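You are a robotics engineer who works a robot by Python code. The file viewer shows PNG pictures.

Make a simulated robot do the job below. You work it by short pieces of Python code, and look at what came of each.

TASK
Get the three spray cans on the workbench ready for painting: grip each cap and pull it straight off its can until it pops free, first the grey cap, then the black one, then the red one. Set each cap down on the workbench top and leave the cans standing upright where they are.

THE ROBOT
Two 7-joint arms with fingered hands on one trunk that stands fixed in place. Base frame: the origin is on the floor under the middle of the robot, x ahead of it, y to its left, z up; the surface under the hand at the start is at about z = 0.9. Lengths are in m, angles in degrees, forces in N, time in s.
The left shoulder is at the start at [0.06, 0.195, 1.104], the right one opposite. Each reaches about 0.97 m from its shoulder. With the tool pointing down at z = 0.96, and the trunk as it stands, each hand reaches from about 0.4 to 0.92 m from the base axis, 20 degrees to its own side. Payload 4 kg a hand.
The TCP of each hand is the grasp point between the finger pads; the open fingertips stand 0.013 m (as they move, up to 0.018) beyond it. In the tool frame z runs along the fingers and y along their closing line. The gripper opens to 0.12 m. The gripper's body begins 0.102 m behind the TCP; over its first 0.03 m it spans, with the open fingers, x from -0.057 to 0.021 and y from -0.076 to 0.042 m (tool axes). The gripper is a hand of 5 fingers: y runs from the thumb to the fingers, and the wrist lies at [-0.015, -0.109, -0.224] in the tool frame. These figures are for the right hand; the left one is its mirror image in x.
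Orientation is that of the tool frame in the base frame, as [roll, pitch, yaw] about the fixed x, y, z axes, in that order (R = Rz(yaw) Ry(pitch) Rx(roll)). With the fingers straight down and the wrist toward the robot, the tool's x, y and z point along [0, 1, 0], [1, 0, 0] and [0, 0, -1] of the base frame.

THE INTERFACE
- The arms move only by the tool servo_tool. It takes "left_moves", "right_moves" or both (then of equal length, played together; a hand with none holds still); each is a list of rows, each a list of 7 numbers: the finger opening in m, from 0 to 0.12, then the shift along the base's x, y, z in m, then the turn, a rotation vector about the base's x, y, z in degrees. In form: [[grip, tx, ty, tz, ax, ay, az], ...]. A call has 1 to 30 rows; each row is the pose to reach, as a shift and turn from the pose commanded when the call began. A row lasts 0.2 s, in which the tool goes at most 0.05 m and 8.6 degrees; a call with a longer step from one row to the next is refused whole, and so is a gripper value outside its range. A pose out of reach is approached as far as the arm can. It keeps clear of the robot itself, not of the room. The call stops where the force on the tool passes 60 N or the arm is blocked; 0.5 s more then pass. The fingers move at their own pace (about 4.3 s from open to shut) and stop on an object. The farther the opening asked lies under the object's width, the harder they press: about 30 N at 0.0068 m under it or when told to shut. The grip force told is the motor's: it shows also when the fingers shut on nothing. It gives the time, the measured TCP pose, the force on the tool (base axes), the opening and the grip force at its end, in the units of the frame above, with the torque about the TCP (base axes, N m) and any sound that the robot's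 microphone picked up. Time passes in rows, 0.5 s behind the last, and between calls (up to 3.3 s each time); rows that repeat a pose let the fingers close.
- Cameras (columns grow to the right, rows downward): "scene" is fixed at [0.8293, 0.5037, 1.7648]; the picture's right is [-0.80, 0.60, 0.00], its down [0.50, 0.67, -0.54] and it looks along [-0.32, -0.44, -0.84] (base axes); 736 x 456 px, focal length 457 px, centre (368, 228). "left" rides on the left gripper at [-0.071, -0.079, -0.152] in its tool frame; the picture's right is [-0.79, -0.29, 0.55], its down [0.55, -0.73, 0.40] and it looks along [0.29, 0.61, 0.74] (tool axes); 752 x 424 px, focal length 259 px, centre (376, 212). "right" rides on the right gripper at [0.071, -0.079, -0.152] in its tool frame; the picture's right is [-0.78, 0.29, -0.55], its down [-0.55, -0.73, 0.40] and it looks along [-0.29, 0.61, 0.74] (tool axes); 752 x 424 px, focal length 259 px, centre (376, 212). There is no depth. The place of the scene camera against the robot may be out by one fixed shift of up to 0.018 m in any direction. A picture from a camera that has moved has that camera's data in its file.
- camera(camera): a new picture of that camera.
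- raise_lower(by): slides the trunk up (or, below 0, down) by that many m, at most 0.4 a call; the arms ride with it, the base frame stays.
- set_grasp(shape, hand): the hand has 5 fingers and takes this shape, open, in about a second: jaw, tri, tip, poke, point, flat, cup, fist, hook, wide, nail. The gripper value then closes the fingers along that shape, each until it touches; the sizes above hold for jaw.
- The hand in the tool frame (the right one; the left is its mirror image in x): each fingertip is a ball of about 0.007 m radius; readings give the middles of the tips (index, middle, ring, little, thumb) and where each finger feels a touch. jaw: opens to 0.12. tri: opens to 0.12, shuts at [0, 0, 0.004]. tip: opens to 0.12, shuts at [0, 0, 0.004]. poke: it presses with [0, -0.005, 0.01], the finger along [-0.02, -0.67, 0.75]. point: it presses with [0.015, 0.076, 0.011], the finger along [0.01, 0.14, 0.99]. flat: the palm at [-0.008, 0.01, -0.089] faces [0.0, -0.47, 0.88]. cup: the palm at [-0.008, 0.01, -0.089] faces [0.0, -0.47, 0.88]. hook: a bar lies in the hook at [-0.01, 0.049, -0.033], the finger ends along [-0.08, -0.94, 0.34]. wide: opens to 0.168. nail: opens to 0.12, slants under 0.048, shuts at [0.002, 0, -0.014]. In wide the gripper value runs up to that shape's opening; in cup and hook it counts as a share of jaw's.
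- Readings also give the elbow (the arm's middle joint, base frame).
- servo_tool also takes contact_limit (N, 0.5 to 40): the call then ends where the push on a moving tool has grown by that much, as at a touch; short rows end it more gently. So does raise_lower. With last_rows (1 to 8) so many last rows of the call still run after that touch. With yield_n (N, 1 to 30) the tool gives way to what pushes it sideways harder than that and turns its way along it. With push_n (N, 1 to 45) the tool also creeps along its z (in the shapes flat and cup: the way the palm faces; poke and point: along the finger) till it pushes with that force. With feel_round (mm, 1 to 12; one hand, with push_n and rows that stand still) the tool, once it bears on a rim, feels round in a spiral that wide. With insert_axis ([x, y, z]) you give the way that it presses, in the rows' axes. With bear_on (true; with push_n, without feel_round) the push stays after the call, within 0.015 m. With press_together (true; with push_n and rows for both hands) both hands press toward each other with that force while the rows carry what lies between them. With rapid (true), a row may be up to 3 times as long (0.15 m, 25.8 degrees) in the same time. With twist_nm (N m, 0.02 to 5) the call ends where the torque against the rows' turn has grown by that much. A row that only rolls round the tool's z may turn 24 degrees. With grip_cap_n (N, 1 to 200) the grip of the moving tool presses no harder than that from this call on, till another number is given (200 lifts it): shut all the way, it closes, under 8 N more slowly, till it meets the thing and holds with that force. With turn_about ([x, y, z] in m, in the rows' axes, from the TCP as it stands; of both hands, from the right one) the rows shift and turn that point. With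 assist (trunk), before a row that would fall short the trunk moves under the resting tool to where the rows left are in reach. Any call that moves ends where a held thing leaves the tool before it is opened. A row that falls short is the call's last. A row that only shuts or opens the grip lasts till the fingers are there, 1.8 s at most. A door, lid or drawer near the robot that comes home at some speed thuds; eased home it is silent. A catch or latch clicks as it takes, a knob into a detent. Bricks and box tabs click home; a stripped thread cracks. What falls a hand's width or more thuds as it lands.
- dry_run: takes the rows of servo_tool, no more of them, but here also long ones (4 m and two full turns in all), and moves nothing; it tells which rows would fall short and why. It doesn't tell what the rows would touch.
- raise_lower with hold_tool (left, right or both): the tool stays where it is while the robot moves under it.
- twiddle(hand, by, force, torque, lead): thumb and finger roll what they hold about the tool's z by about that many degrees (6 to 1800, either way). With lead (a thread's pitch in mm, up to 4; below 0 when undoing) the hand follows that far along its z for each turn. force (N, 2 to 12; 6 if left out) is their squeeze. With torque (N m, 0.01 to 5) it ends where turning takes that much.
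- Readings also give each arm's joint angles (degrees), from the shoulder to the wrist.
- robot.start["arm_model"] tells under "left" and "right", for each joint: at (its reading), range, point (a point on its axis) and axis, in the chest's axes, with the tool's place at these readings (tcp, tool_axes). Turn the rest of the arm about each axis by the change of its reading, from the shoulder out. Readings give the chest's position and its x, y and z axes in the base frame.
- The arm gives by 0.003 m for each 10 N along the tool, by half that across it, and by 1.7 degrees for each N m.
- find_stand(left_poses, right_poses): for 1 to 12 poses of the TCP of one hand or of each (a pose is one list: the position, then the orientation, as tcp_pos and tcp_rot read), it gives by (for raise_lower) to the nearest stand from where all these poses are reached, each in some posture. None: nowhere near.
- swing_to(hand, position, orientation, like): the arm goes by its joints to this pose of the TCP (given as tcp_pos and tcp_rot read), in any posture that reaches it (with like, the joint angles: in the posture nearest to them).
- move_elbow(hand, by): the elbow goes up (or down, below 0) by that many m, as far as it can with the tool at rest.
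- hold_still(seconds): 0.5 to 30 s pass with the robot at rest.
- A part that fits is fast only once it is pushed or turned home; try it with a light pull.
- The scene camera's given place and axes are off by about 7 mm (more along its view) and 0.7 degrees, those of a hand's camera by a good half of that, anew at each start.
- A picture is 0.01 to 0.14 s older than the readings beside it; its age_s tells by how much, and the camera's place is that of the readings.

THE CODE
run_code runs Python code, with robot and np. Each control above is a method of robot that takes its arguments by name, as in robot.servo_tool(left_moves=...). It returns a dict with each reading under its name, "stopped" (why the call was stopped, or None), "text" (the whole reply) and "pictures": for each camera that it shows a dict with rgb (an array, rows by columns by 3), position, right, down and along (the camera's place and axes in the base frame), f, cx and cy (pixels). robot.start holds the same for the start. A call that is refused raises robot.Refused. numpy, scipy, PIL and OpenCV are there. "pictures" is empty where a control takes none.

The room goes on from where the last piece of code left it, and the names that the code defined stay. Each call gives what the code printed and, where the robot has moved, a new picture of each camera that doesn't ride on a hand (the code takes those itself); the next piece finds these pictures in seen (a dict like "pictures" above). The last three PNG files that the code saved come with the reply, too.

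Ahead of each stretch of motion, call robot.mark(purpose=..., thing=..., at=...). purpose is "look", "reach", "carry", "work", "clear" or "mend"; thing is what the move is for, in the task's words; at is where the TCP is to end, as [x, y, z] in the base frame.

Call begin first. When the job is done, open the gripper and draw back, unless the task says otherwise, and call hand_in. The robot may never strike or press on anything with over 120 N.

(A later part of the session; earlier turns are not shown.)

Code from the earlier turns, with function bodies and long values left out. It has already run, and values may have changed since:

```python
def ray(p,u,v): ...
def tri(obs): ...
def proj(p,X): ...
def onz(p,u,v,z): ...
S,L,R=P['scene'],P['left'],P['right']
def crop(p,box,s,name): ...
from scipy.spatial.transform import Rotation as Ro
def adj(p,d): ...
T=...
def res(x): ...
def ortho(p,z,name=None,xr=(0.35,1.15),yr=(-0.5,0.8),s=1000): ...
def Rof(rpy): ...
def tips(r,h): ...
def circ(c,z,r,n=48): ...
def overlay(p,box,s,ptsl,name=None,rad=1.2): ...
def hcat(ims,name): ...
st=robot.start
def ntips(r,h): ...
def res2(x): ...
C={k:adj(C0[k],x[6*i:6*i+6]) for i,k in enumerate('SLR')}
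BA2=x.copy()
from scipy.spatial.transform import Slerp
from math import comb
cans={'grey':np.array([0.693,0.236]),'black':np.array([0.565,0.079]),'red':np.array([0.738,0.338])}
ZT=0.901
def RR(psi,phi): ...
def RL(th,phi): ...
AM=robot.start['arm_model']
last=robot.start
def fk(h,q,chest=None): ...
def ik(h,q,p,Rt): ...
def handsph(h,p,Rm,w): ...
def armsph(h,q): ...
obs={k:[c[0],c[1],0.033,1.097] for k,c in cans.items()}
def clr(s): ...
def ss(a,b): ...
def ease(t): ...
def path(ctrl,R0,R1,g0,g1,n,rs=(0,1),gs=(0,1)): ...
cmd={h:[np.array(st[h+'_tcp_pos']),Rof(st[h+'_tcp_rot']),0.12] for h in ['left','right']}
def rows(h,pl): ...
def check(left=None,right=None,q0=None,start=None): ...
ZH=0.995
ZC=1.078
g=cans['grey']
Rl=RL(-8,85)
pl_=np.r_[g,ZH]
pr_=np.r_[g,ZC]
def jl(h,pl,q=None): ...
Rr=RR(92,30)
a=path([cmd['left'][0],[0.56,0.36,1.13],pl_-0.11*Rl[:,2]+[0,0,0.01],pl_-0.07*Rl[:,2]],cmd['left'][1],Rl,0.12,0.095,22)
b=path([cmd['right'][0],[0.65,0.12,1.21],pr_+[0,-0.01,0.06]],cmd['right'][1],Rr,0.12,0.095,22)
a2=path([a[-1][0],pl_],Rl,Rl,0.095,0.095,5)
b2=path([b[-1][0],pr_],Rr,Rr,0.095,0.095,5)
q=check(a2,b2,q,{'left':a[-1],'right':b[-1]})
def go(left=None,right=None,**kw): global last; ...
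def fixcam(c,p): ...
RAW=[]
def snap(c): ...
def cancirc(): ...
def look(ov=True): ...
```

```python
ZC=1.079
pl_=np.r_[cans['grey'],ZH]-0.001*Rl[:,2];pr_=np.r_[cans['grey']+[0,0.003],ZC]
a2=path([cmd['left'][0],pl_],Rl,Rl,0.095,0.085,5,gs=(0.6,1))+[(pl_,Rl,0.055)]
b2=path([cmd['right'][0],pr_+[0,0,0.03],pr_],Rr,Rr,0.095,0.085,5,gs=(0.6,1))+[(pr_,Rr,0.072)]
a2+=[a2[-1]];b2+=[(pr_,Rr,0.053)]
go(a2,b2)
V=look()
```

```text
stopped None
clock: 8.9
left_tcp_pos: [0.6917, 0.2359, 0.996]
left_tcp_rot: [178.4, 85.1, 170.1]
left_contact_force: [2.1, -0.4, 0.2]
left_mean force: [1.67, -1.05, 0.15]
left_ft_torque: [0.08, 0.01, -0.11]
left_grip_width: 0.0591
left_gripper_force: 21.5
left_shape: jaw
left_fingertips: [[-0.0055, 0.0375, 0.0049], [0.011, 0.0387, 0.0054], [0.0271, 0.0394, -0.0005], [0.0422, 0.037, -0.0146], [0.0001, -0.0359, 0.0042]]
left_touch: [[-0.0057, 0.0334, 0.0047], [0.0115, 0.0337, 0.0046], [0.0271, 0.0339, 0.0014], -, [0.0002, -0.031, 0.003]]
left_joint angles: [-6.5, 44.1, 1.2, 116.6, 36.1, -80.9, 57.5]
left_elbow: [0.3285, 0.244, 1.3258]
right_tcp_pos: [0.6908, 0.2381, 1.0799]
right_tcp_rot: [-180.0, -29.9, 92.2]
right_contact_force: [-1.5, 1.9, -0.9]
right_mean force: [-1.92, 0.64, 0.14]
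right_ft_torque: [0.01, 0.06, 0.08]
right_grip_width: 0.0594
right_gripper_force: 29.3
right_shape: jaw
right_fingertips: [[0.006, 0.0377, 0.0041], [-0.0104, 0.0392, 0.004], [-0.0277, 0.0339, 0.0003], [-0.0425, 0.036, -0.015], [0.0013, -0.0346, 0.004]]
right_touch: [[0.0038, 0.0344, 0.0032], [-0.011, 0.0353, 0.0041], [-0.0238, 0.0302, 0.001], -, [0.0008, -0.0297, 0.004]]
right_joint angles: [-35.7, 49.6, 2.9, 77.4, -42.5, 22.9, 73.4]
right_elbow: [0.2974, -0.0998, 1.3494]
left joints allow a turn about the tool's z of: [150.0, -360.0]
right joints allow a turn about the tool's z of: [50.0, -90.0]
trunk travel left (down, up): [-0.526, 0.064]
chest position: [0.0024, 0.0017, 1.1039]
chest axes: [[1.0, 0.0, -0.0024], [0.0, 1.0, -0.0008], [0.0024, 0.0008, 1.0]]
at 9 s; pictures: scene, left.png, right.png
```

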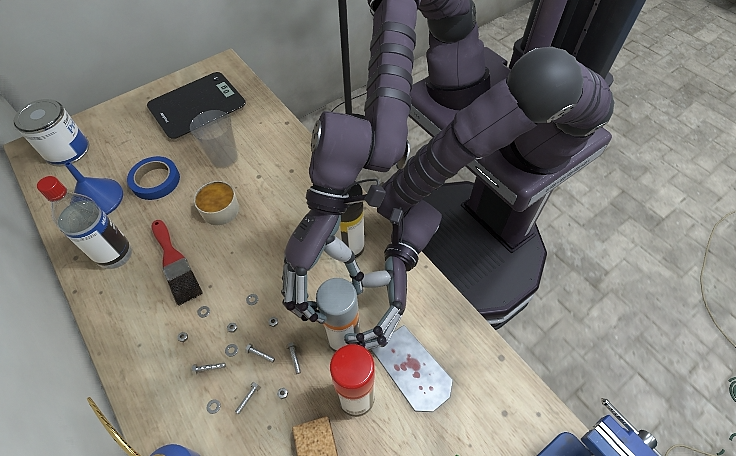

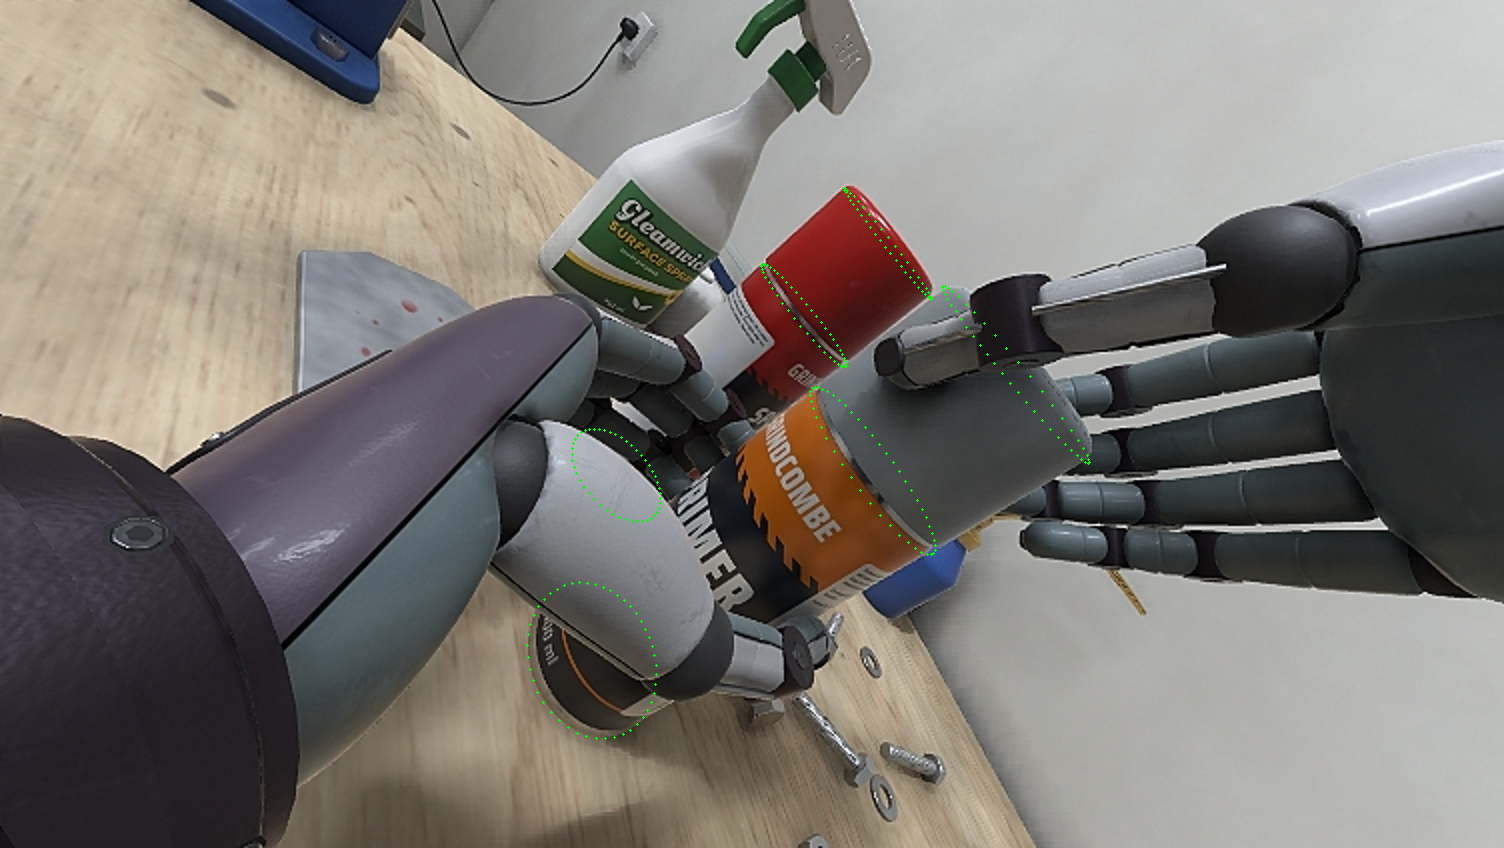

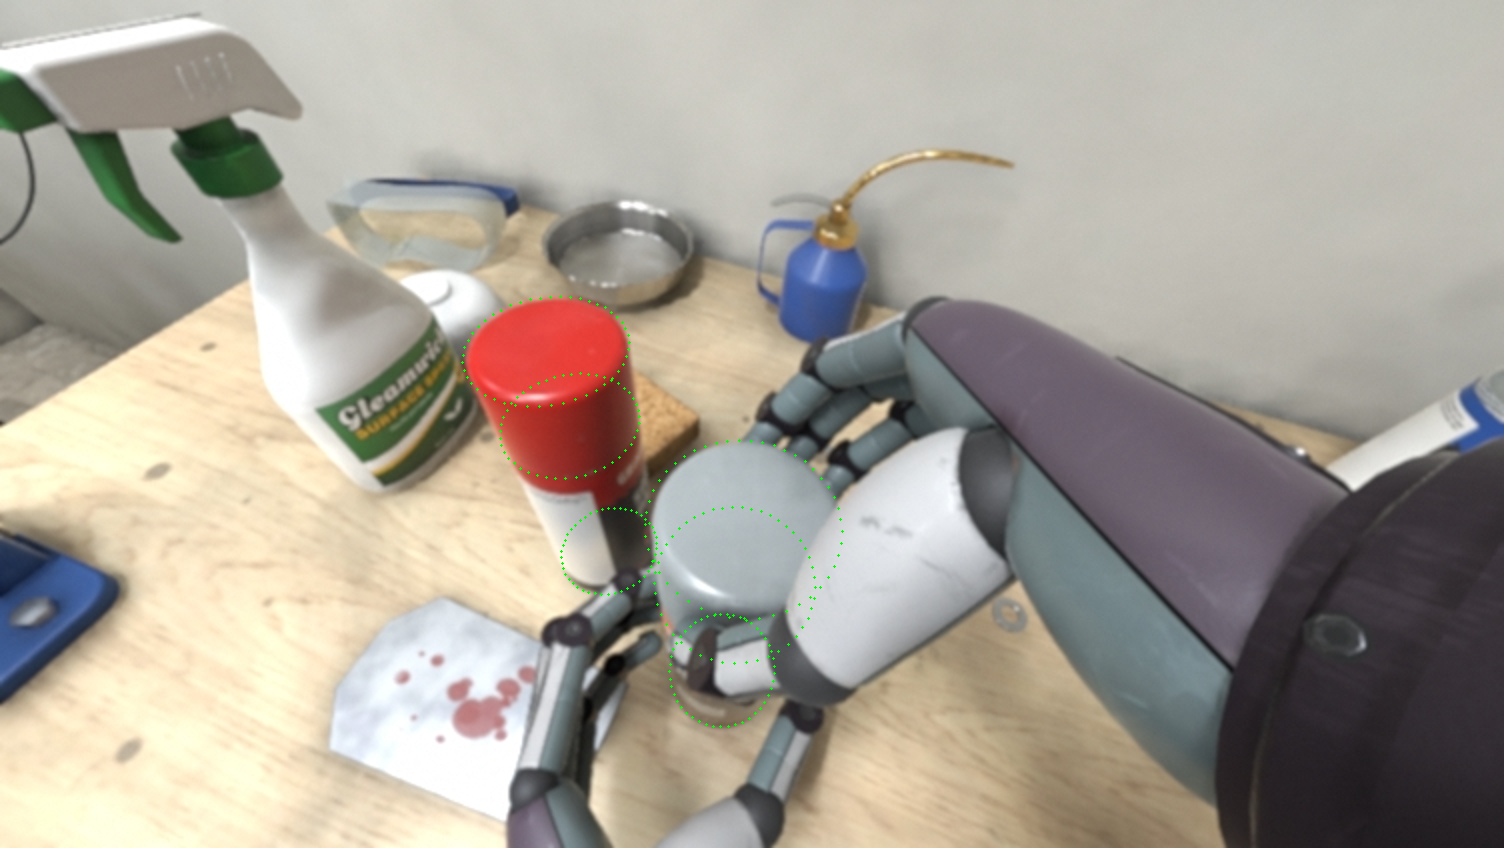

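```python
robot.mark(purpose='work',thing='grey cap',at=[0.693,0.239,1.139])
dz=[0.0005,0.002,0.004,0.0065,0.009,0.012,0.015,0.018]
a3=[(pl_-[0,0,min(0.002,d/2)],Rl,0.05) for d in dz]
b3=[(pr_+[0,0,d],Rr,0.05) for d in dz]
go(a3,b3)
V=look()
```

```text
stopped None
clock: 11.0
left_tcp_pos: [0.6916, 0.2354, 0.9952]
left_tcp_rot: [177.5, 85.3, 169.5]
left_contact_force: [0.0, -1.4, 4.5]
left_ft_torque: [0.15, -0.03, 0.03]
left_grip_width: 0.0577
left_gripper_force: 30.2
left_shape: jaw
left_fingertips: [[-0.0055, 0.0375, 0.0049], [0.011, 0.0387, 0.0054], [0.0268, 0.0387, -0.0002], [0.0422, 0.037, -0.0146], [-0.001, -0.0361, 0.0042]]
left_touch: [[-0.0059, 0.0345, 0.0038], [0.0117, 0.0339, 0.0036], [0.0274, 0.0336, 0.0012], -, [-0.0003, -0.0309, 0.0033]]
left_joint angles: [-6.4, 44.4, 1.2, 116.5, 36.1, -81.2, 57.6]
left_elbow: [0.3325, 0.2408, 1.3258]
right_tcp_pos: [0.6934, 0.2377, 1.0982]
right_tcp_rot: [179.9, -29.9, 92.0]
right_contact_force: [0.7, 0.4, 0.8]
right_ft_torque: [0.01, 0.02, -0.01]
right_grip_width: 0.0585
right_gripper_force: 29.2
right_shape: jaw
right_fingertips: [[0.006, 0.0377, 0.0041], [-0.0105, 0.0389, 0.0053], [-0.0277, 0.0339, 0.0003], [-0.0425, 0.036, -0.015], [0.0013, -0.0346, 0.004]]
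right_touch: [[0.0033, 0.0339, 0.0047], [-0.0108, 0.0351, 0.0042], [-0.0238, 0.03, 0.0003], -, [0.001, -0.0298, 0.0038]]
right_joint angles: [-35.2, 49.1, 4.7, 75.2, -41.8, 25.9, 71.9]
right_elbow: [0.2952, -0.1044, 1.3501]
left joints allow a turn about the tool's z of: [150.0, -360.0]
right joints allow a turn about the tool's z of: [50.0, -90.0]
trunk travel left (down, up): [-0.526, 0.064]
chest position: [0.0022, 0.0014, 1.1039]
chest axes: [[1.0, 0.0, -0.0022], [0.0, 1.0, -0.0006], [0.0022, 0.0006, 1.0]]
heard: pop
at 11 s; pictures: scene, left.png, right.png
```

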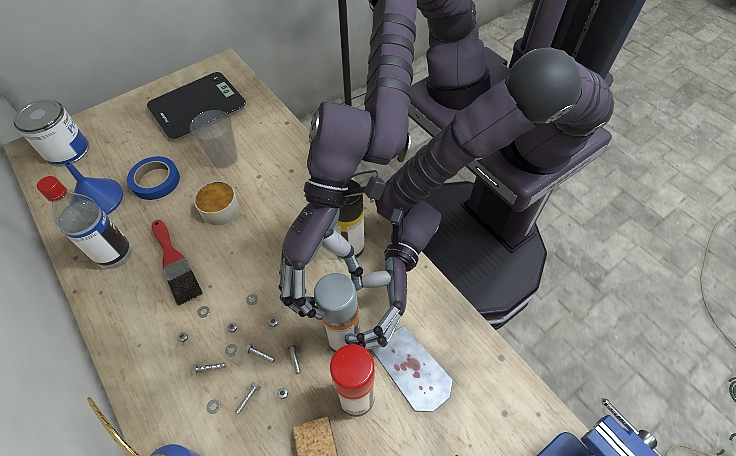

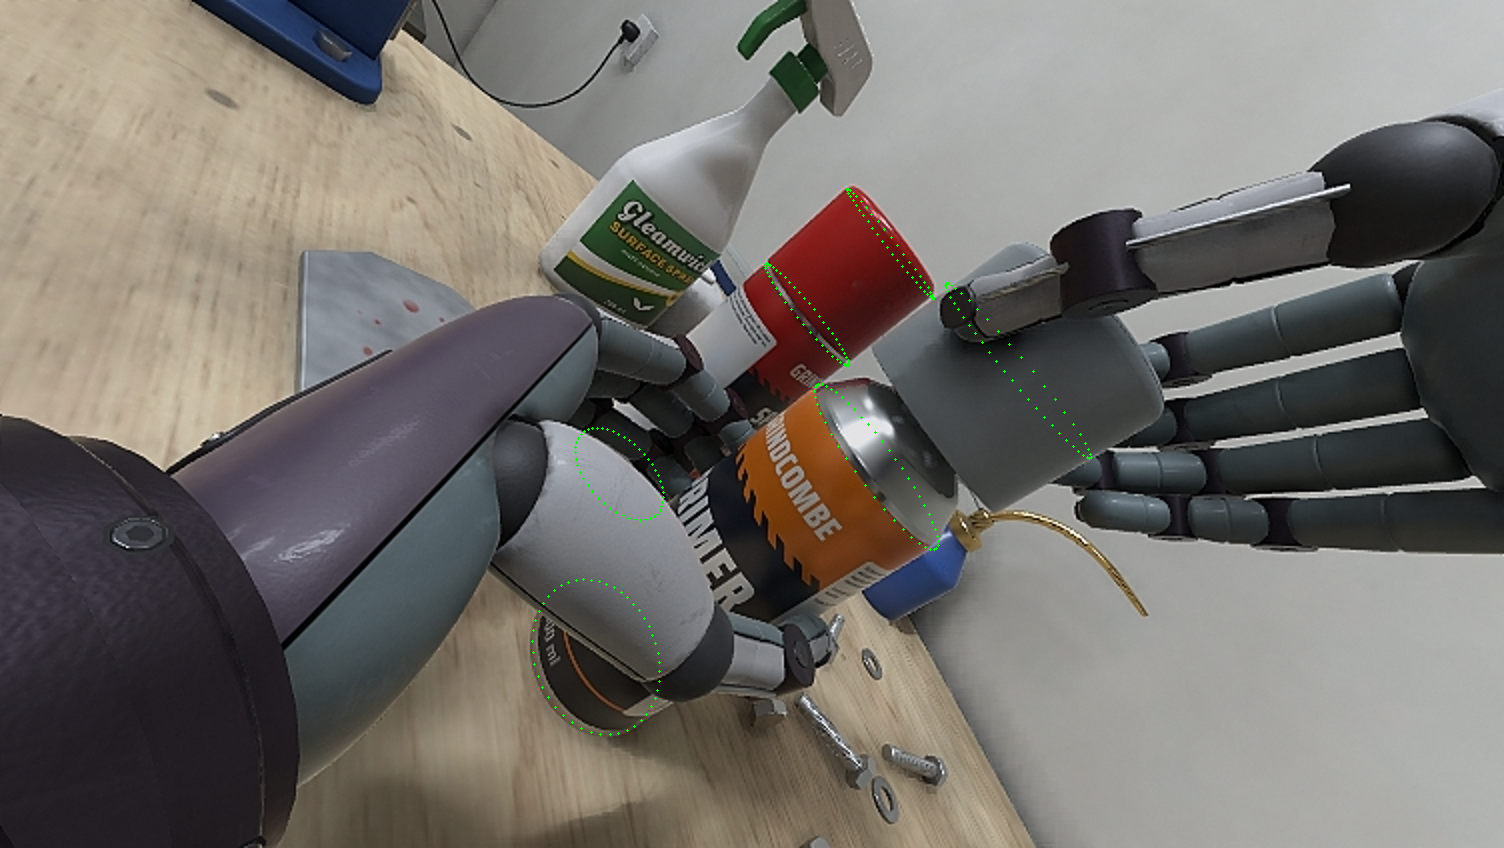

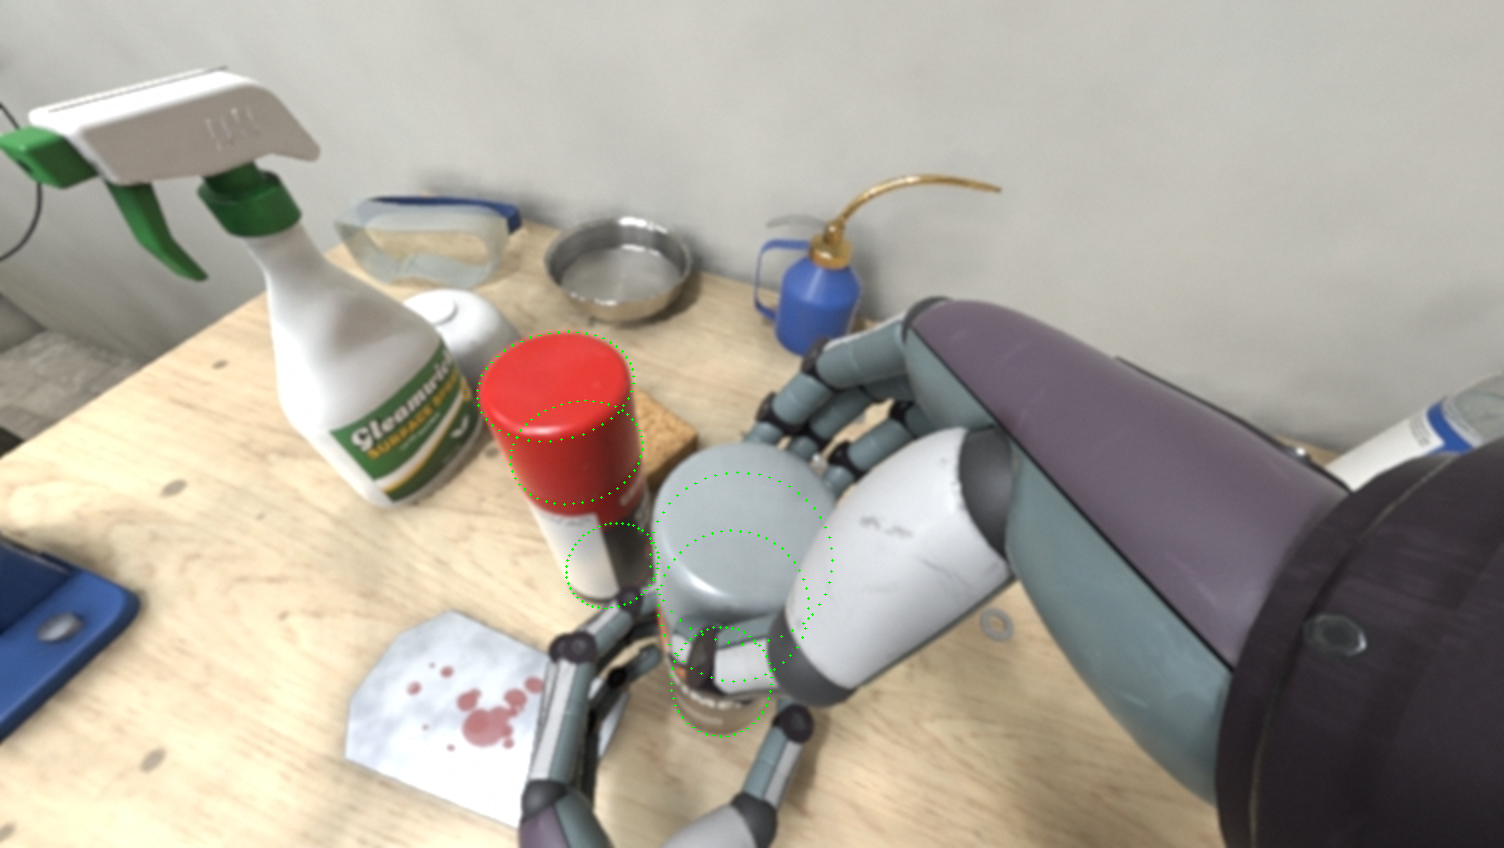

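```python
spot={'grey':np.array([0.715,-0.01]),'black':np.array([0.585,-0.06]),'red':np.array([0.55,-0.16])}
p0=cmd['right'][0];Rp=RR(85,30);pe=np.r_[spot['grey'],0.945]
up=[(p0+[0,0,d],Rr,0.05) for d in (0.005,0.016,0.031,0.046)]
def bez(ctrl,us):
    ctrl=np.array(ctrl,float);m=len(ctrl)-1;u=np.linspace(0,1,400)
    B=np.array([comb(m,k)*u**k*(1-u)**(m-k) for k in range(m+1)]).T@ctrl
    al=np.r_[0,np.cumsum(np.linalg.norm(np.diff(B,axis=0),axis=1))];al/=al[-1]
    return np.array([np.interp(us,al,B[:,k]) for k in range(3)]).T
def flow(ctrl,R0,R1,g_,n,v0=0.6,v1=0.1):
    t=np.arange(1,n+1)/n;e=(3*t**2-2*t**3)+v0*(t**3-2*t**2+t)+v1*(t**3-t**2)
    sl=Slerp([0,1],Ro.from_matrix([R0,R1]))
    return [(p,sl(ease(tt)).as_matrix(),g_) for p,tt in zip(bez(ctrl,e),t)]
p1=up[-1][0]
b4=up+flow([p1,p1+[0,0,0.045],[0.73,0.06,1.2],pe+[0,0,0.13],pe],Rr,Rp,0.05,14)
check(None,b4)
for p,_,_ in b4: print(p.round(3))
print(robot.dry_run(right_moves=rows('right',b4))['text'])
```

```text
right step 0.038 0.7 err 0.0001 q [-21.  43. -11. 101. -34.  -3.  59.] elbow [ 0.31 -0.19  1.35] {'grey': (-0.002, 0), 'red': (0.048, 0), 'cup': (0.034, 17), 'bench': (0.02, 17)}
arm-arm 0.079
[0.693 0.239 1.102]
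[0.693 0.239 1.113]
[0.693 0.239 1.128]
[0.693 0.239 1.143]
[0.695 0.228 1.159]
[0.699 0.204 1.168]
[0.704 0.174 1.17 ]
[0.709 0.14  1.165]
[0.713 0.106 1.152]
[0.715 0.073 1.133]
[0.717 0.046 1.107]
[0.717 0.024 1.077]
[0.717 0.008 1.046]
[ 0.716 -0.002  1.015]
[ 0.715 -0.007  0.989]
[ 0.715 -0.009  0.967]
[ 0.715 -0.01   0.952]
[ 0.715 -0.01   0.945]
every row is in reach
right fingertips at the last pose, as now bent (base frame): [[0.754, -0.007, 0.946], [0.753, -0.021, 0.936], [0.747, -0.037, 0.933], [0.747, -0.058, 0.938], [0.681, -0.005, 0.943]]
at 11 s; pictures: scene
```

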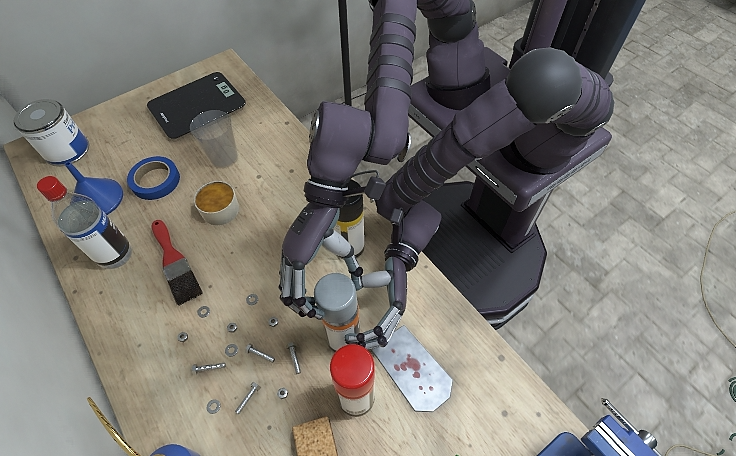

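```python
robot.mark(purpose='carry',thing='grey cap',at=[0.715,-0.01,0.936])
pl0=cmd['left'][0]
a4=[(pl0,Rl,0.05 if i<6 else min(0.088,0.05+0.006*(i-5))) for i in range(len(b4))]
r=go(a4,b4)
if not r['stopped']:
    go(None,[(pe-[0,0,d],Rp,0.05) for d in (0.003,0.0055,0.0075,0.009,0.0105,0.012,0.0135)],contact_limit=3)
V=look()
```

```text
stopped None
clock: 15.6
left_tcp_pos: [0.6915, 0.2339, 0.995]
left_tcp_rot: [179.7, 85.1, 171.7]
left_contact_force: [-0.3, 0.8, 0.4]
left_ft_torque: [0.01, 0.02, 0.01]
left_grip_width: 0.0885
left_gripper_force: 0.1
left_shape: jaw
left_fingertips: [[-0.0065, 0.0511, 0.0042], [0.0104, 0.0508, 0.0053], [0.0272, 0.0502, -0.0011], [0.0416, 0.0551, -0.0154], [0.0002, -0.0516, 0.0039]]
left_joint angles: [-6.4, 44.4, 1.3, 116.6, 36.2, -81.1, 57.7]
left_elbow: [0.3311, 0.2395, 1.3277]
right_tcp_pos: [0.7148, -0.01, 0.9486]
right_tcp_rot: [179.9, -30.1, 85.1]
right_contact_force: [-0.4, -0.3, -0.7]
right_ft_torque: [0.04, -0.01, 0.01]
right_grip_width: 0.0576
right_gripper_force: 30.8
right_shape: jaw
right_fingertips: [[0.006, 0.0377, 0.0041], [-0.0107, 0.039, 0.004], [-0.0281, 0.0339, 0.0003], [-0.0425, 0.036, -0.015], [0.0013, -0.0346, 0.004]]
right_touch: [[0.0038, 0.0344, 0.0038], [-0.0101, 0.0353, 0.0037], [-0.0241, 0.0304, 0.002], -, [0.0004, -0.0301, 0.004]]
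right_joint angles: [-21.3, 42.5, -10.0, 100.5, -31.9, -2.7, 56.5]
right_elbow: [0.3132, -0.1899, 1.355]
left joints allow a turn about the tool's z of: [150.0, -360.0]
right joints allow a turn about the tool's z of: [110.0, -30.0]
trunk travel left (down, up): [-0.526, 0.064]
chest position: [0.0025, 0.0011, 1.1037]
chest axes: [[1.0, 0.0, -0.0025], [0.0, 1.0, -0.0002], [0.0025, 0.0002, 1.0]]
stopped None
clock: 17.6
left_tcp_pos: [0.6915, 0.2338, 0.995]
left_tcp_rot: [179.7, 85.1, 171.7]
left_contact_force: [-0.9, 0.4, -0.1]
left_ft_torque: [0.0, -0.01, 0.03]
left_grip_width: 0.0885
left_gripper_force: 0.1
left_shape: jaw
left_fingertips: [[-0.0065, 0.0511, 0.0042], [0.0104, 0.0508, 0.0053], [0.0272, 0.0502, -0.0011], [0.0416, 0.0551, -0.0154], [0.0002, -0.0516, 0.0039]]
left_joint angles: [-6.4, 44.4, 1.3, 116.6, 36.2, -81.1, 57.7]
left_elbow: [0.3311, 0.2395, 1.3277]
right_tcp_pos: [0.7141, -0.0113, 0.933]
right_tcp_rot: [179.9, -30.1, 85.1]
right_contact_force: [0.1, 0.0, -0.1]
right_ft_torque: [0.04, 0.02, -0.04]
right_grip_width: 0.0575
right_gripper_force: 30.3
right_shape: jaw
right_fingertips: [[0.006, 0.0377, 0.0041], [-0.0107, 0.039, 0.004], [-0.0279, 0.0328, 0.0006], [-0.0425, 0.036, -0.015], [0.0013, -0.0346, 0.004]]
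right_touch: [[0.0043, 0.0343, 0.0047], [-0.0114, 0.035, 0.004], [-0.0248, 0.0303, 0.0023], -, [0.001, -0.0301, 0.0041]]
right_joint angles: [-21.7, 43.8, -11.2, 100.9, -31.1, -4.7, 56.0]
right_elbow: [0.3161, -0.1874, 1.3475]
right joints allow a turn about the tool's z of: [120.0, -130.0]
trunk travel left (down, up): [-0.526, 0.064]
chest position: [0.0026, 0.0011, 1.1037]
chest axes: [[1.0, 0.0, -0.0025], [0.0, 1.0, -0.0002], [0.0025, 0.0002, 1.0]]
at 18 s; pictures: scene, left.png, right.png
```

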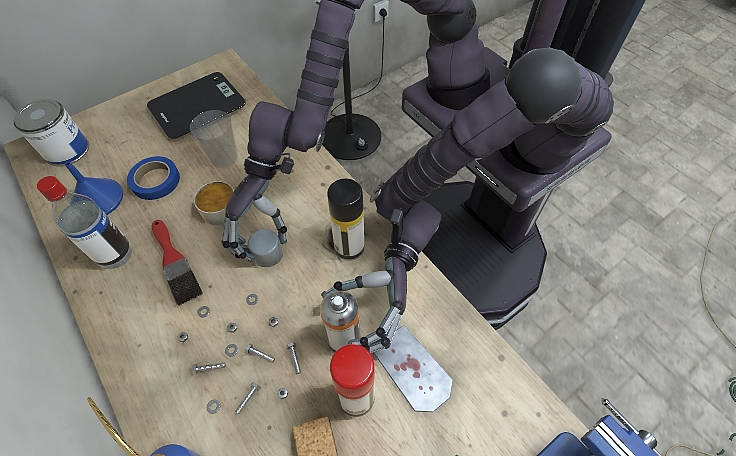

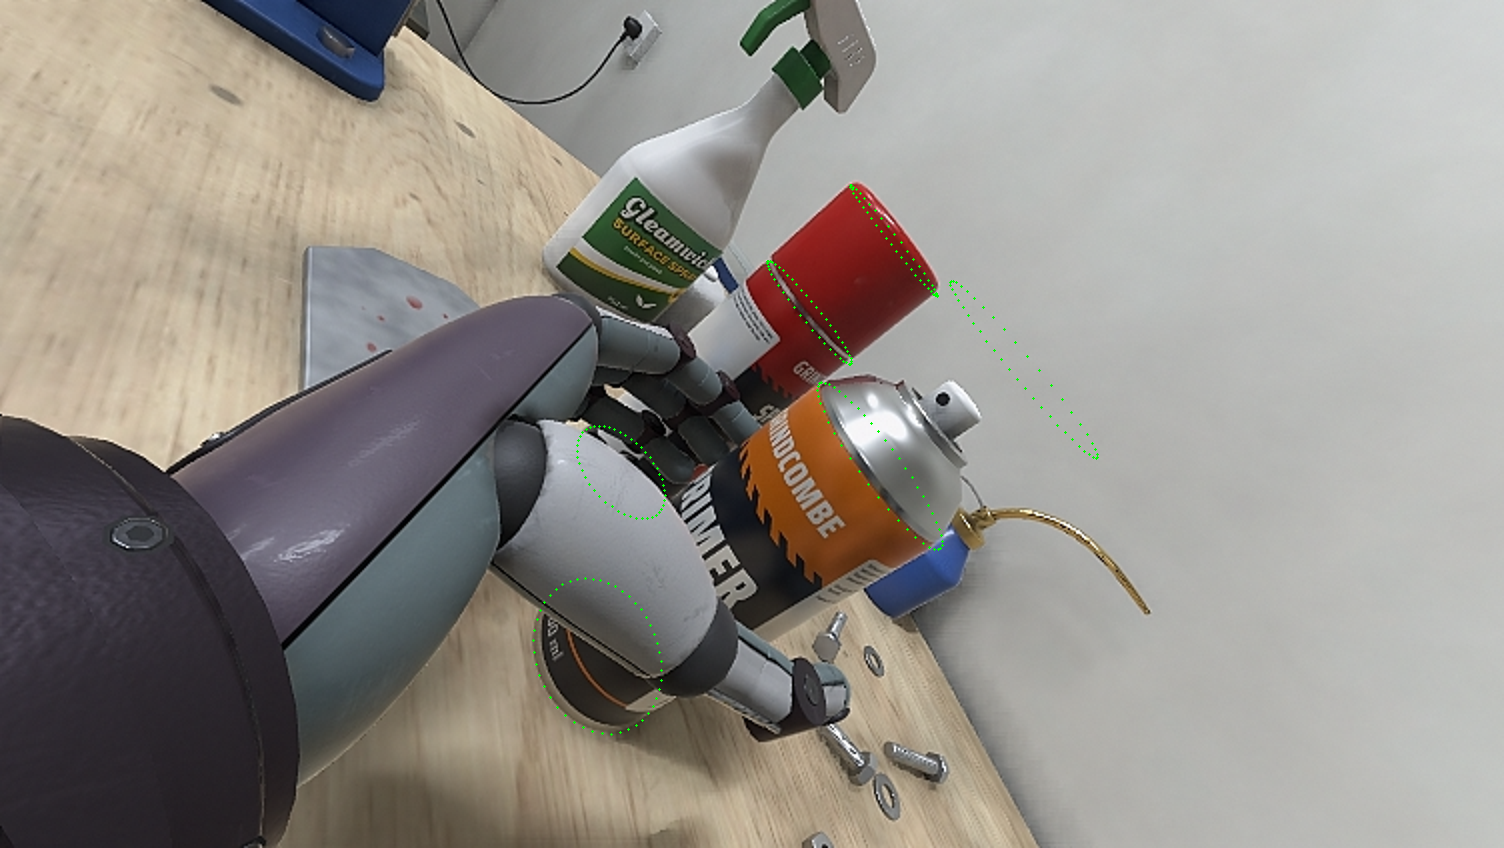

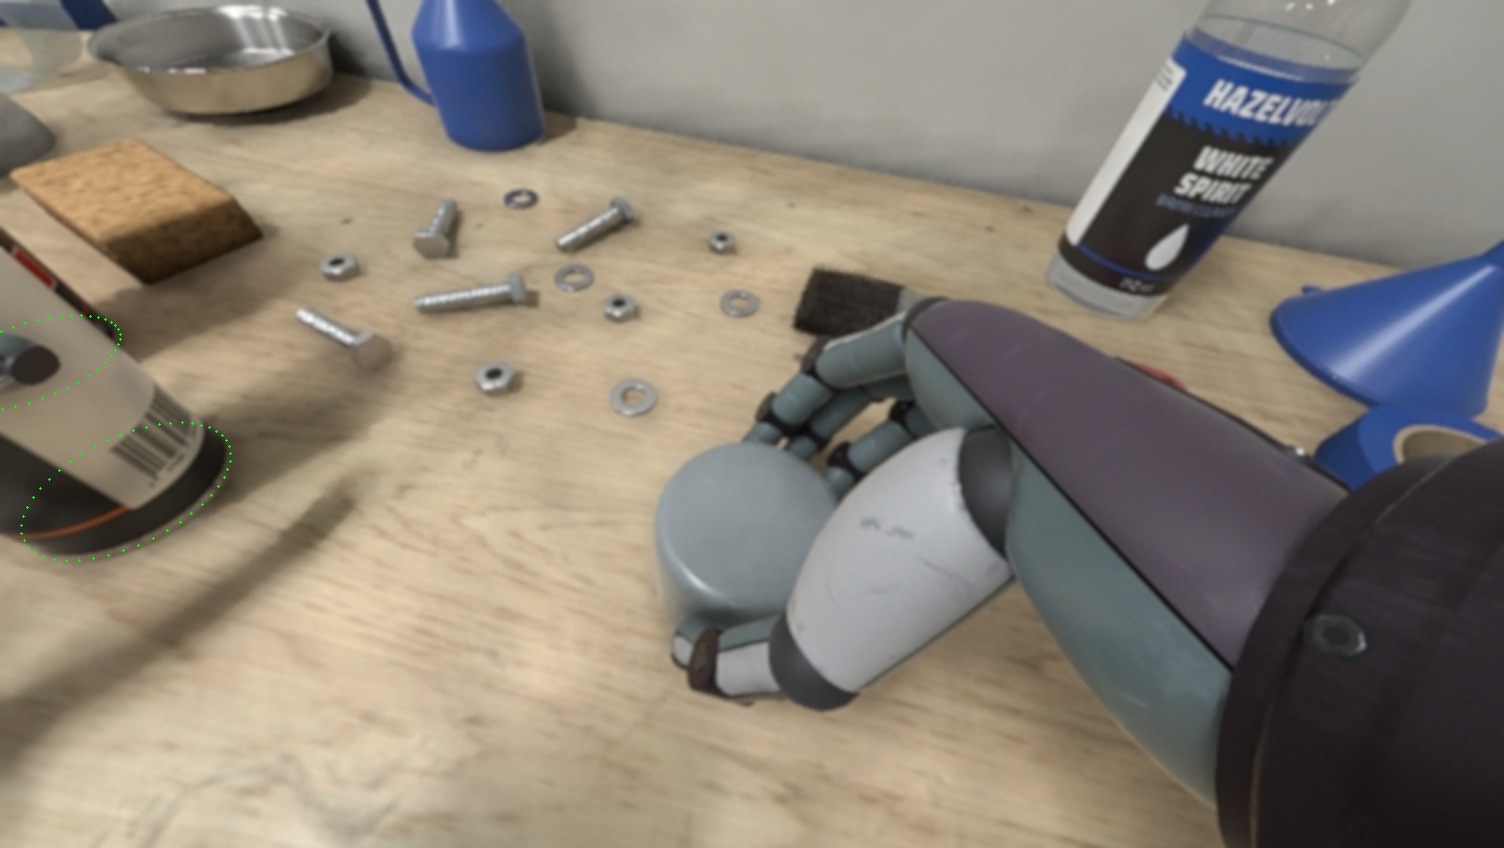

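```python
for n,uv in {'washerA':(633,397),'washerB':(739,302),'nutA':(495,377)}.items():
    print(n,tri([(V['right'],uv[0]/2,uv[1]/2)]+[(C[k],u/2,v/2) for k,(u,v) in T[n][0].items()]))
p0=cmd['right'][0]
go(None,[(p0-[0,0,d],Rp,0.05) for d in (0.0012,0.0024,0.0036,0.0048,0.006)],contact_limit=2.5)
```

```text
washerA (array([0.79426338, 0.05958743, 0.90209932]), [0.0016, 0.0012, 0.0014, 0.0007])
washerB (array([0.88449532, 0.02459111, 0.90191176]), [0.0015, 0.0008, 0.0007, 0.0005])
nutA (array([0.78499393, 0.12788983, 0.90576845]), [0.0014, 0.0004, 0.0011, 0.0007])
stopped stopped in row 4 (right hand): the force on the tool changed by as much as was asked; the commanded pose now lies on the row's line, as far along as the tool got
clock: 18.9
left_tcp_pos: [0.6916, 0.2338, 0.9949]
left_tcp_rot: [-179.1, 85.1, 172.8]
left_contact_force: [0.4, 0.3, 0.6]
left_ft_torque: [-0.03, -0.01, 0.0]
left_grip_width: 0.0885
left_gripper_force: 0.1
left_shape: jaw
left_fingertips: [[-0.0065, 0.0511, 0.0042], [0.0104, 0.0508, 0.0053], [0.0272, 0.0502, -0.0011], [0.0416, 0.0551, -0.0154], [0.0002, -0.0516, 0.0039]]
left_joint angles: [-6.4, 44.4, 1.3, 116.6, 36.2, -81.1, 57.7]
left_elbow: [0.3311, 0.2395, 1.3277]
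right_tcp_pos: [0.7156, -0.011, 0.9319]
right_tcp_rot: [179.8, -30.1, 85.2]
right_contact_force: [0.2, 0.7, 1.2]
right_ft_torque: [-0.05, -0.03, 0.01]
right_grip_width: 0.057
right_gripper_force: 30.0
right_shape: jaw
right_fingertips: [[0.0056, 0.0378, 0.0051], [-0.0095, 0.0394, 0.0044], [-0.0279, 0.0328, 0.0006], [-0.0425, 0.036, -0.015], [0.0013, -0.0346, 0.004]]
right_touch: [[0.0053, 0.0341, 0.0045], [-0.0112, 0.0352, 0.0045], [-0.025, 0.0296, 0.0008], -, [0.0007, -0.0302, 0.0044]]
right_joint angles: [-21.7, 44.0, -11.3, 100.7, -30.9, -4.8, 55.9]
right_elbow: [0.3163, -0.1867, 1.3491]
right joints allow a turn about the tool's z of: [120.0, -30.0]
trunk travel left (down, up): [-0.526, 0.064]
chest position: [0.0025, 0.0011, 1.1036]
chest axes: [[1.0, 0.0, -0.0025], [0.0, 1.0, -0.0002], [0.0025, 0.0002, 1.0]]
stopped in row 4 (right hand): the force on the tool changed by as much as was asked; the commanded pose now lies on the row's line, as far along as the tool got
at 19 s; pictures: scene
```

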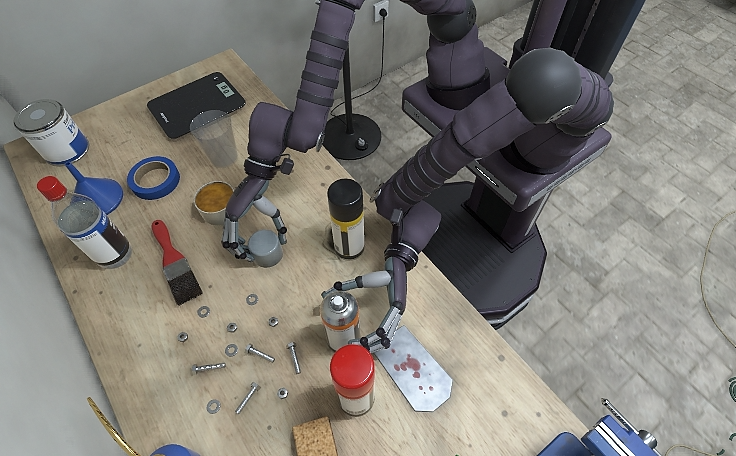

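```python
cmd['right']=[np.array([0.715,-0.01,0.9312]),Rp,0.05]
obs['grey'][3]=1.062;obs['greynoz']=[*cans['grey'],0.016,1.08];obs['greycap']=[0.716,-0.014,0.032,0.952]
p0=cmd['right'][0];l0=cmd['left'][0]
# let go and draw back
b5=[(p0,Rp,0.086)]+[(p0+[0,0,d],Rp,0.09) for d in (0.005,0.018,0.038)]
a5=[(l0,Rl,0.088)]+[(l0-d*Rl[:,2],Rl,0.088) for d in (0.006,0.02,0.04)]
q=check(a5,b5)
Rl2=RL(-62,85);Rr2=RR(100,30)
plb=np.r_[cans['black'],ZH]-0.001*Rl2[:,2];prb=np.r_[cans['black']+[-0.0005,0.003],ZC]
def flow2(ctrl,R0,R1,g0,g1,n,v0=0.6,v1=0.2,rs=(0,1)):
    t=np.arange(1,n+1)/n;e=(3*t**2-2*t**3)+v0*(t**3-2*t**2+t)+v1*(t**3-t**2)
    sl=Slerp([0,1],Ro.from_matrix([R0,R1]))
    return [(p,sl(ease((tt-rs[0])/(rs[1]-rs[0]))).as_matrix(),g0+(g1-g0)*tt) for p,tt in zip(bez(ctrl,e),t)]
a6=flow2([a5[-1][0],[0.58,0.245,1.003],[0.525,0.19,1.003],plb-0.055*Rl2[:,2]],Rl,Rl2,0.088,0.095,12)
b6=flow2([b5[-1][0],b5[-1][0]+[0,0,0.16],[0.65,0.02,1.18],prb+[0,-0.005,0.055]],Rp,Rr2,0.09,0.095,12)
q=check(a6,b6,q,{'left':a5[-1],'right':b5[-1]})
a7=path([a6[-1][0],plb],Rl2,Rl2,0.095,0.085,5,gs=(0.6,1));b7=path([b6[-1][0],prb+[0,0,0.03],prb],Rr2,Rr2,0.095,0.085,5,gs=(0.6,1))
q=check(a7,b7,q,{'left':a6[-1],'right':b6[-1]})
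jl('left',a5+a6+a7);jl('right',b5+b6+b7)
print(robot.dry_run(left_moves=rows('left',a5+a6+a7),right_moves=rows('right',b5+b6+b7))['text'])
```

```text
left step 0.020 0.0 err 0.0001 q [ -6.  42.   1. 124.  36. -85.  61.] elbow [0.32 0.25 1.34] {'grey': (0.009, 0), 'black': (0.044, 0), 'red': (0.02, 0), 'greynoz': (0.026, 0), 'bench': (0.038, 0)}
right step 0.020 0.0 err 0.0000 q [-20.  41.  -8. 100. -32.   0.  57.] elbow [ 0.3  -0.2   1.36] {'cup': (0.03, 0), 'greycap': (0.009, 0), 'bench': (0.006, 0)}
arm-arm 0.170
left step 0.020 6.7 err 0.0351 q [ -7.  34. -19. 147. -32. -84.  77.] elbow [0.29 0.27 1.37] {'grey': (0.025, 0), 'black': (0.032, 11), 'red': (0.053, 0), 'greynoz': (0.042, 0), 'bench': (0.043, 0)}
right step 0.033 1.9 err 0.0002 q [-16.  17.  19. 112. -32.  20.  54.] elbow [ 0.19 -0.26  1.43] {'black': (0.025, 11), 'greycap': (0.022, 0)}
arm-arm 0.118
left step 0.016 0.0 err 0.0065 q [-12.  38. -13. 144. -22. -82.  76.] elbow [0.3  0.24 1.36] {'black': (0.008, 4), 'bench': (0.04, 4)}
right step 0.016 0.0 err 0.0002 q [-23.  20.   8. 118. -40.   9.  62.] elbow [ 0.2  -0.24  1.42] {'black': (0.007, 4)}
arm-arm 0.052
[0.692 0.236 0.993] [ -6.  45.   1. 116.  36. -81.  58.] 0.000 wrist [0.46 0.16 1.  ] elb [0.33 0.24 1.32]
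[0.686 0.237 0.994] [ -6.  44.   1. 117.  36. -81.  58.] 0.000 wrist [0.45 0.16 1.  ] elb [0.33 0.24 1.33]
[0.672 0.239 0.995] [ -6.  43.   1. 120.  36. -83.  59.] 0.000 wrist [0.44 0.16 1.  ] elb [0.33 0.25 1.33]
[0.653 0.242 0.997] [ -6.  42.   1. 124.  36. -85.  61.] 0.000 wrist [0.42 0.17 1.  ] elb [0.32 0.25 1.34]
[0.641 0.242 0.998] [ -6.  41.   1. 126.  35. -85.  62.] 0.000 wrist [0.4  0.17 1.  ] elb [0.32 0.25 1.34]
[0.627 0.24  0.999] [ -6.  40.   0. 130.  31. -86.  64.] 0.000 wrist [0.39 0.18 1.  ] elb [0.31 0.25 1.35]
[0.61  0.237 1.   ] [ -6.  38.  -1. 135.  26. -86.  66.] 0.000 wrist [0.36 0.2  1.  ] elb [0.31 0.26 1.35]
[0.592 0.23  1.001] [ -5.  36.  -3. 140.  18. -87.  68.] 0.000 wrist [0.34 0.21 1.01] elb [0.3  0.27 1.36]
[0.575 0.22  1.001] [ -4.  34.  -5. 144.  10. -87.  69.] 0.000 wrist [0.33 0.23 1.01] elb [0.29 0.28 1.36]
[0.56  0.206 1.002] [ -3.  33.  -7. 147.   1. -88.  71.] 0.006 wrist [0.32 0.25 1.01] elb [0.28 0.28 1.37]
[0.548 0.19  1.002] [ -4.  32. -10. 147.  -8. -87.  72.] 0.027 wrist [0.33 0.26 1.01] elb [0.28 0.28 1.37]
[0.541 0.173 1.002] [ -5.  32. -13. 147. -16. -87.  73.] 0.035 wrist [0.33 0.27 1.01] elb [0.28 0.28 1.37]
[0.537 0.157 1.001] [ -6.  33. -16. 147. -23. -86.  75.] 0.032 wrist [0.34 0.28 1.01] elb [0.28 0.28 1.37]
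[0.537 0.144 1.001] [ -6.  33. -18. 147. -28. -85.  76.] 0.024 wrist [0.34 0.28 1.01] elb [0.28 0.28 1.37]
[0.538 0.134 1.   ] [ -7.  34. -18. 147. -31. -84.  77.] 0.015 wrist [0.34 0.28 1.01] elb [0.29 0.28 1.37]
[0.539 0.128 1.   ] [ -7.  34. -19. 147. -32. -84.  77.] 0.010 wrist [0.34 0.28 1.01] elb [0.29 0.27 1.37]
[0.541 0.123 0.999] [ -8.  34. -18. 147. -31. -84.  77.] 0.006 wrist [0.34 0.27 1.  ] elb [0.29 0.27 1.37]
[0.548 0.111 0.998] [ -9.  35. -17. 147. -28. -83.  77.] 0.000 wrist [0.35 0.26 1.  ] elb [0.29 0.26 1.36]
[0.555 0.097 0.997] [-10.  37. -15. 145. -25. -82.  76.] 0.000 wrist [0.35 0.24 1.  ] elb [0.3  0.25 1.36]
[0.562 0.085 0.996] [-12.  38. -14. 144. -23. -82.  76.] 0.000 wrist [0.36 0.23 1.  ] elb [0.3  0.25 1.36]
[0.565 0.08  0.995] [-12.  38. -13. 144. -22. -82.  76.] 0.000 wrist [0.36 0.23 1.  ] elb [0.3  0.24 1.36]
[ 0.715 -0.01   0.931] [-22.  45. -11. 100. -31.  -5.  56.] 0.000 wrist [ 0.6  -0.12  1.12] elb [ 0.32 -0.18  1.35]
[ 0.715 -0.01   0.936] [-21.  44. -11. 100. -31.  -4.  56.] 0.000 wrist [ 0.6  -0.12  1.12] elb [ 0.32 -0.18  1.35]
[ 0.715 -0.01   0.949] [-21.  43. -10. 100. -32.  -2.  56.] 0.000 wrist [ 0.6  -0.12  1.14] elb [ 0.31 -0.19  1.35]
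[ 0.715 -0.01   0.969] [-20.  41.  -8. 100. -32.   0.  57.] 0.000 wrist [ 0.6  -0.12  1.16] elb [ 0.3  -0.2   1.36]
[ 0.715 -0.01   0.988] [-19.  39.  -5. 100. -33.   3.  56.] 0.000 wrist [ 0.6  -0.13  1.17] elb [ 0.3  -0.21  1.37]
[ 0.713 -0.009  1.011] [-16.  36.  -1.  99. -34.   7.  56.] 0.000 wrist [ 0.6  -0.13  1.2 ] elb [ 0.29 -0.22  1.37]
[ 0.71  -0.008  1.039] [-13.  34.   5.  98. -35.  12.  54.] 0.000 wrist [ 0.6  -0.13  1.23] elb [ 0.28 -0.24  1.38]
[ 0.703 -0.004  1.07 ] [-10.  32.  11.  96. -34.  16.  51.] 0.000 wrist [ 0.59 -0.13  1.26] elb [ 0.27 -0.25  1.38]
[6.92e-01 1.00e-03 1.10e+00] [ -8.  29.  15.  96. -32.  21.  48.] 0.000 wrist [ 0.58 -0.12  1.29] elb [ 0.26 -0.26  1.39]
[0.674 0.011 1.126] [ -8.  27.  19.  96. -30.  24.  47.] 0.000 wrist [ 0.57 -0.12  1.31] elb [ 0.25 -0.26  1.4 ]
[0.651 0.024 1.144] [ -8.  24.  20.  98. -29.  26.  46.] 0.000 wrist [ 0.55 -0.11  1.33] elb [ 0.23 -0.26  1.41]
[0.625 0.039 1.15 ] [-10.  21.  21. 101. -29.  25.  47.] 0.000 wrist [ 0.53 -0.1   1.34] elb [ 0.22 -0.26  1.41]
[0.603 0.052 1.148] [-12.  19.  21. 105. -29.  24.  49.] 0.000 wrist [ 0.51 -0.09  1.33] elb [ 0.2  -0.26  1.42]
[0.584 0.064 1.143] [-13.  18.  20. 108. -30.  22.  51.] 0.000 wrist [ 0.5  -0.08  1.33] elb [ 0.2  -0.26  1.42]
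[0.571 0.072 1.138] [-15.  17.  19. 111. -31.  21.  52.] 0.000 wrist [ 0.49 -0.07  1.32] elb [ 0.19 -0.26  1.43]
[0.564 0.077 1.134] [-16.  17.  19. 112. -32.  20.  54.] 0.000 wrist [ 0.48 -0.06  1.32] elb [ 0.19 -0.26  1.43]
[0.564 0.078 1.128] [-16.  17.  18. 113. -33.  19.  54.] 0.000 wrist [ 0.48 -0.06  1.31] elb [ 0.19 -0.26  1.43]
[0.564 0.08  1.115] [-18.  18.  16. 114. -35.  16.  57.] 0.000 wrist [ 0.48 -0.06  1.3 ] elb [ 0.2  -0.25  1.43]
[0.564 0.081 1.098] [-20.  19.  13. 116. -37.  13.  59.] 0.000 wrist [ 0.48 -0.06  1.28] elb [ 0.2  -0.25  1.43]
[0.564 0.082 1.085] [-22.  20.   9. 117. -39.  10.  61.] 0.000 wrist [ 0.48 -0.06  1.27] elb [ 0.2  -0.24  1.42]
[0.564 0.082 1.079] [-23.  20.   8. 118. -40.   9.  62.] 0.000 wrist [ 0.48 -0.06  1.27] elb [ 0.2  -0.24  1.42]
every row is in reach
left fingertips at the last pose, as now bent (base frame): [[0.611, 0.098, 1.001], [0.61, 0.099, 0.985], [0.607, 0.104, 0.969], [0.602, 0.12, 0.955], [0.519, 0.051, 0.996]]
right fingertips at the last pose, as now bent (base frame): [[0.601, 0.096, 1.078], [0.604, 0.082, 1.071], [0.601, 0.063, 1.066], [0.608, 0.044, 1.071], [0.53, 0.078, 1.077]]
at 19 s; pictures: scene
```

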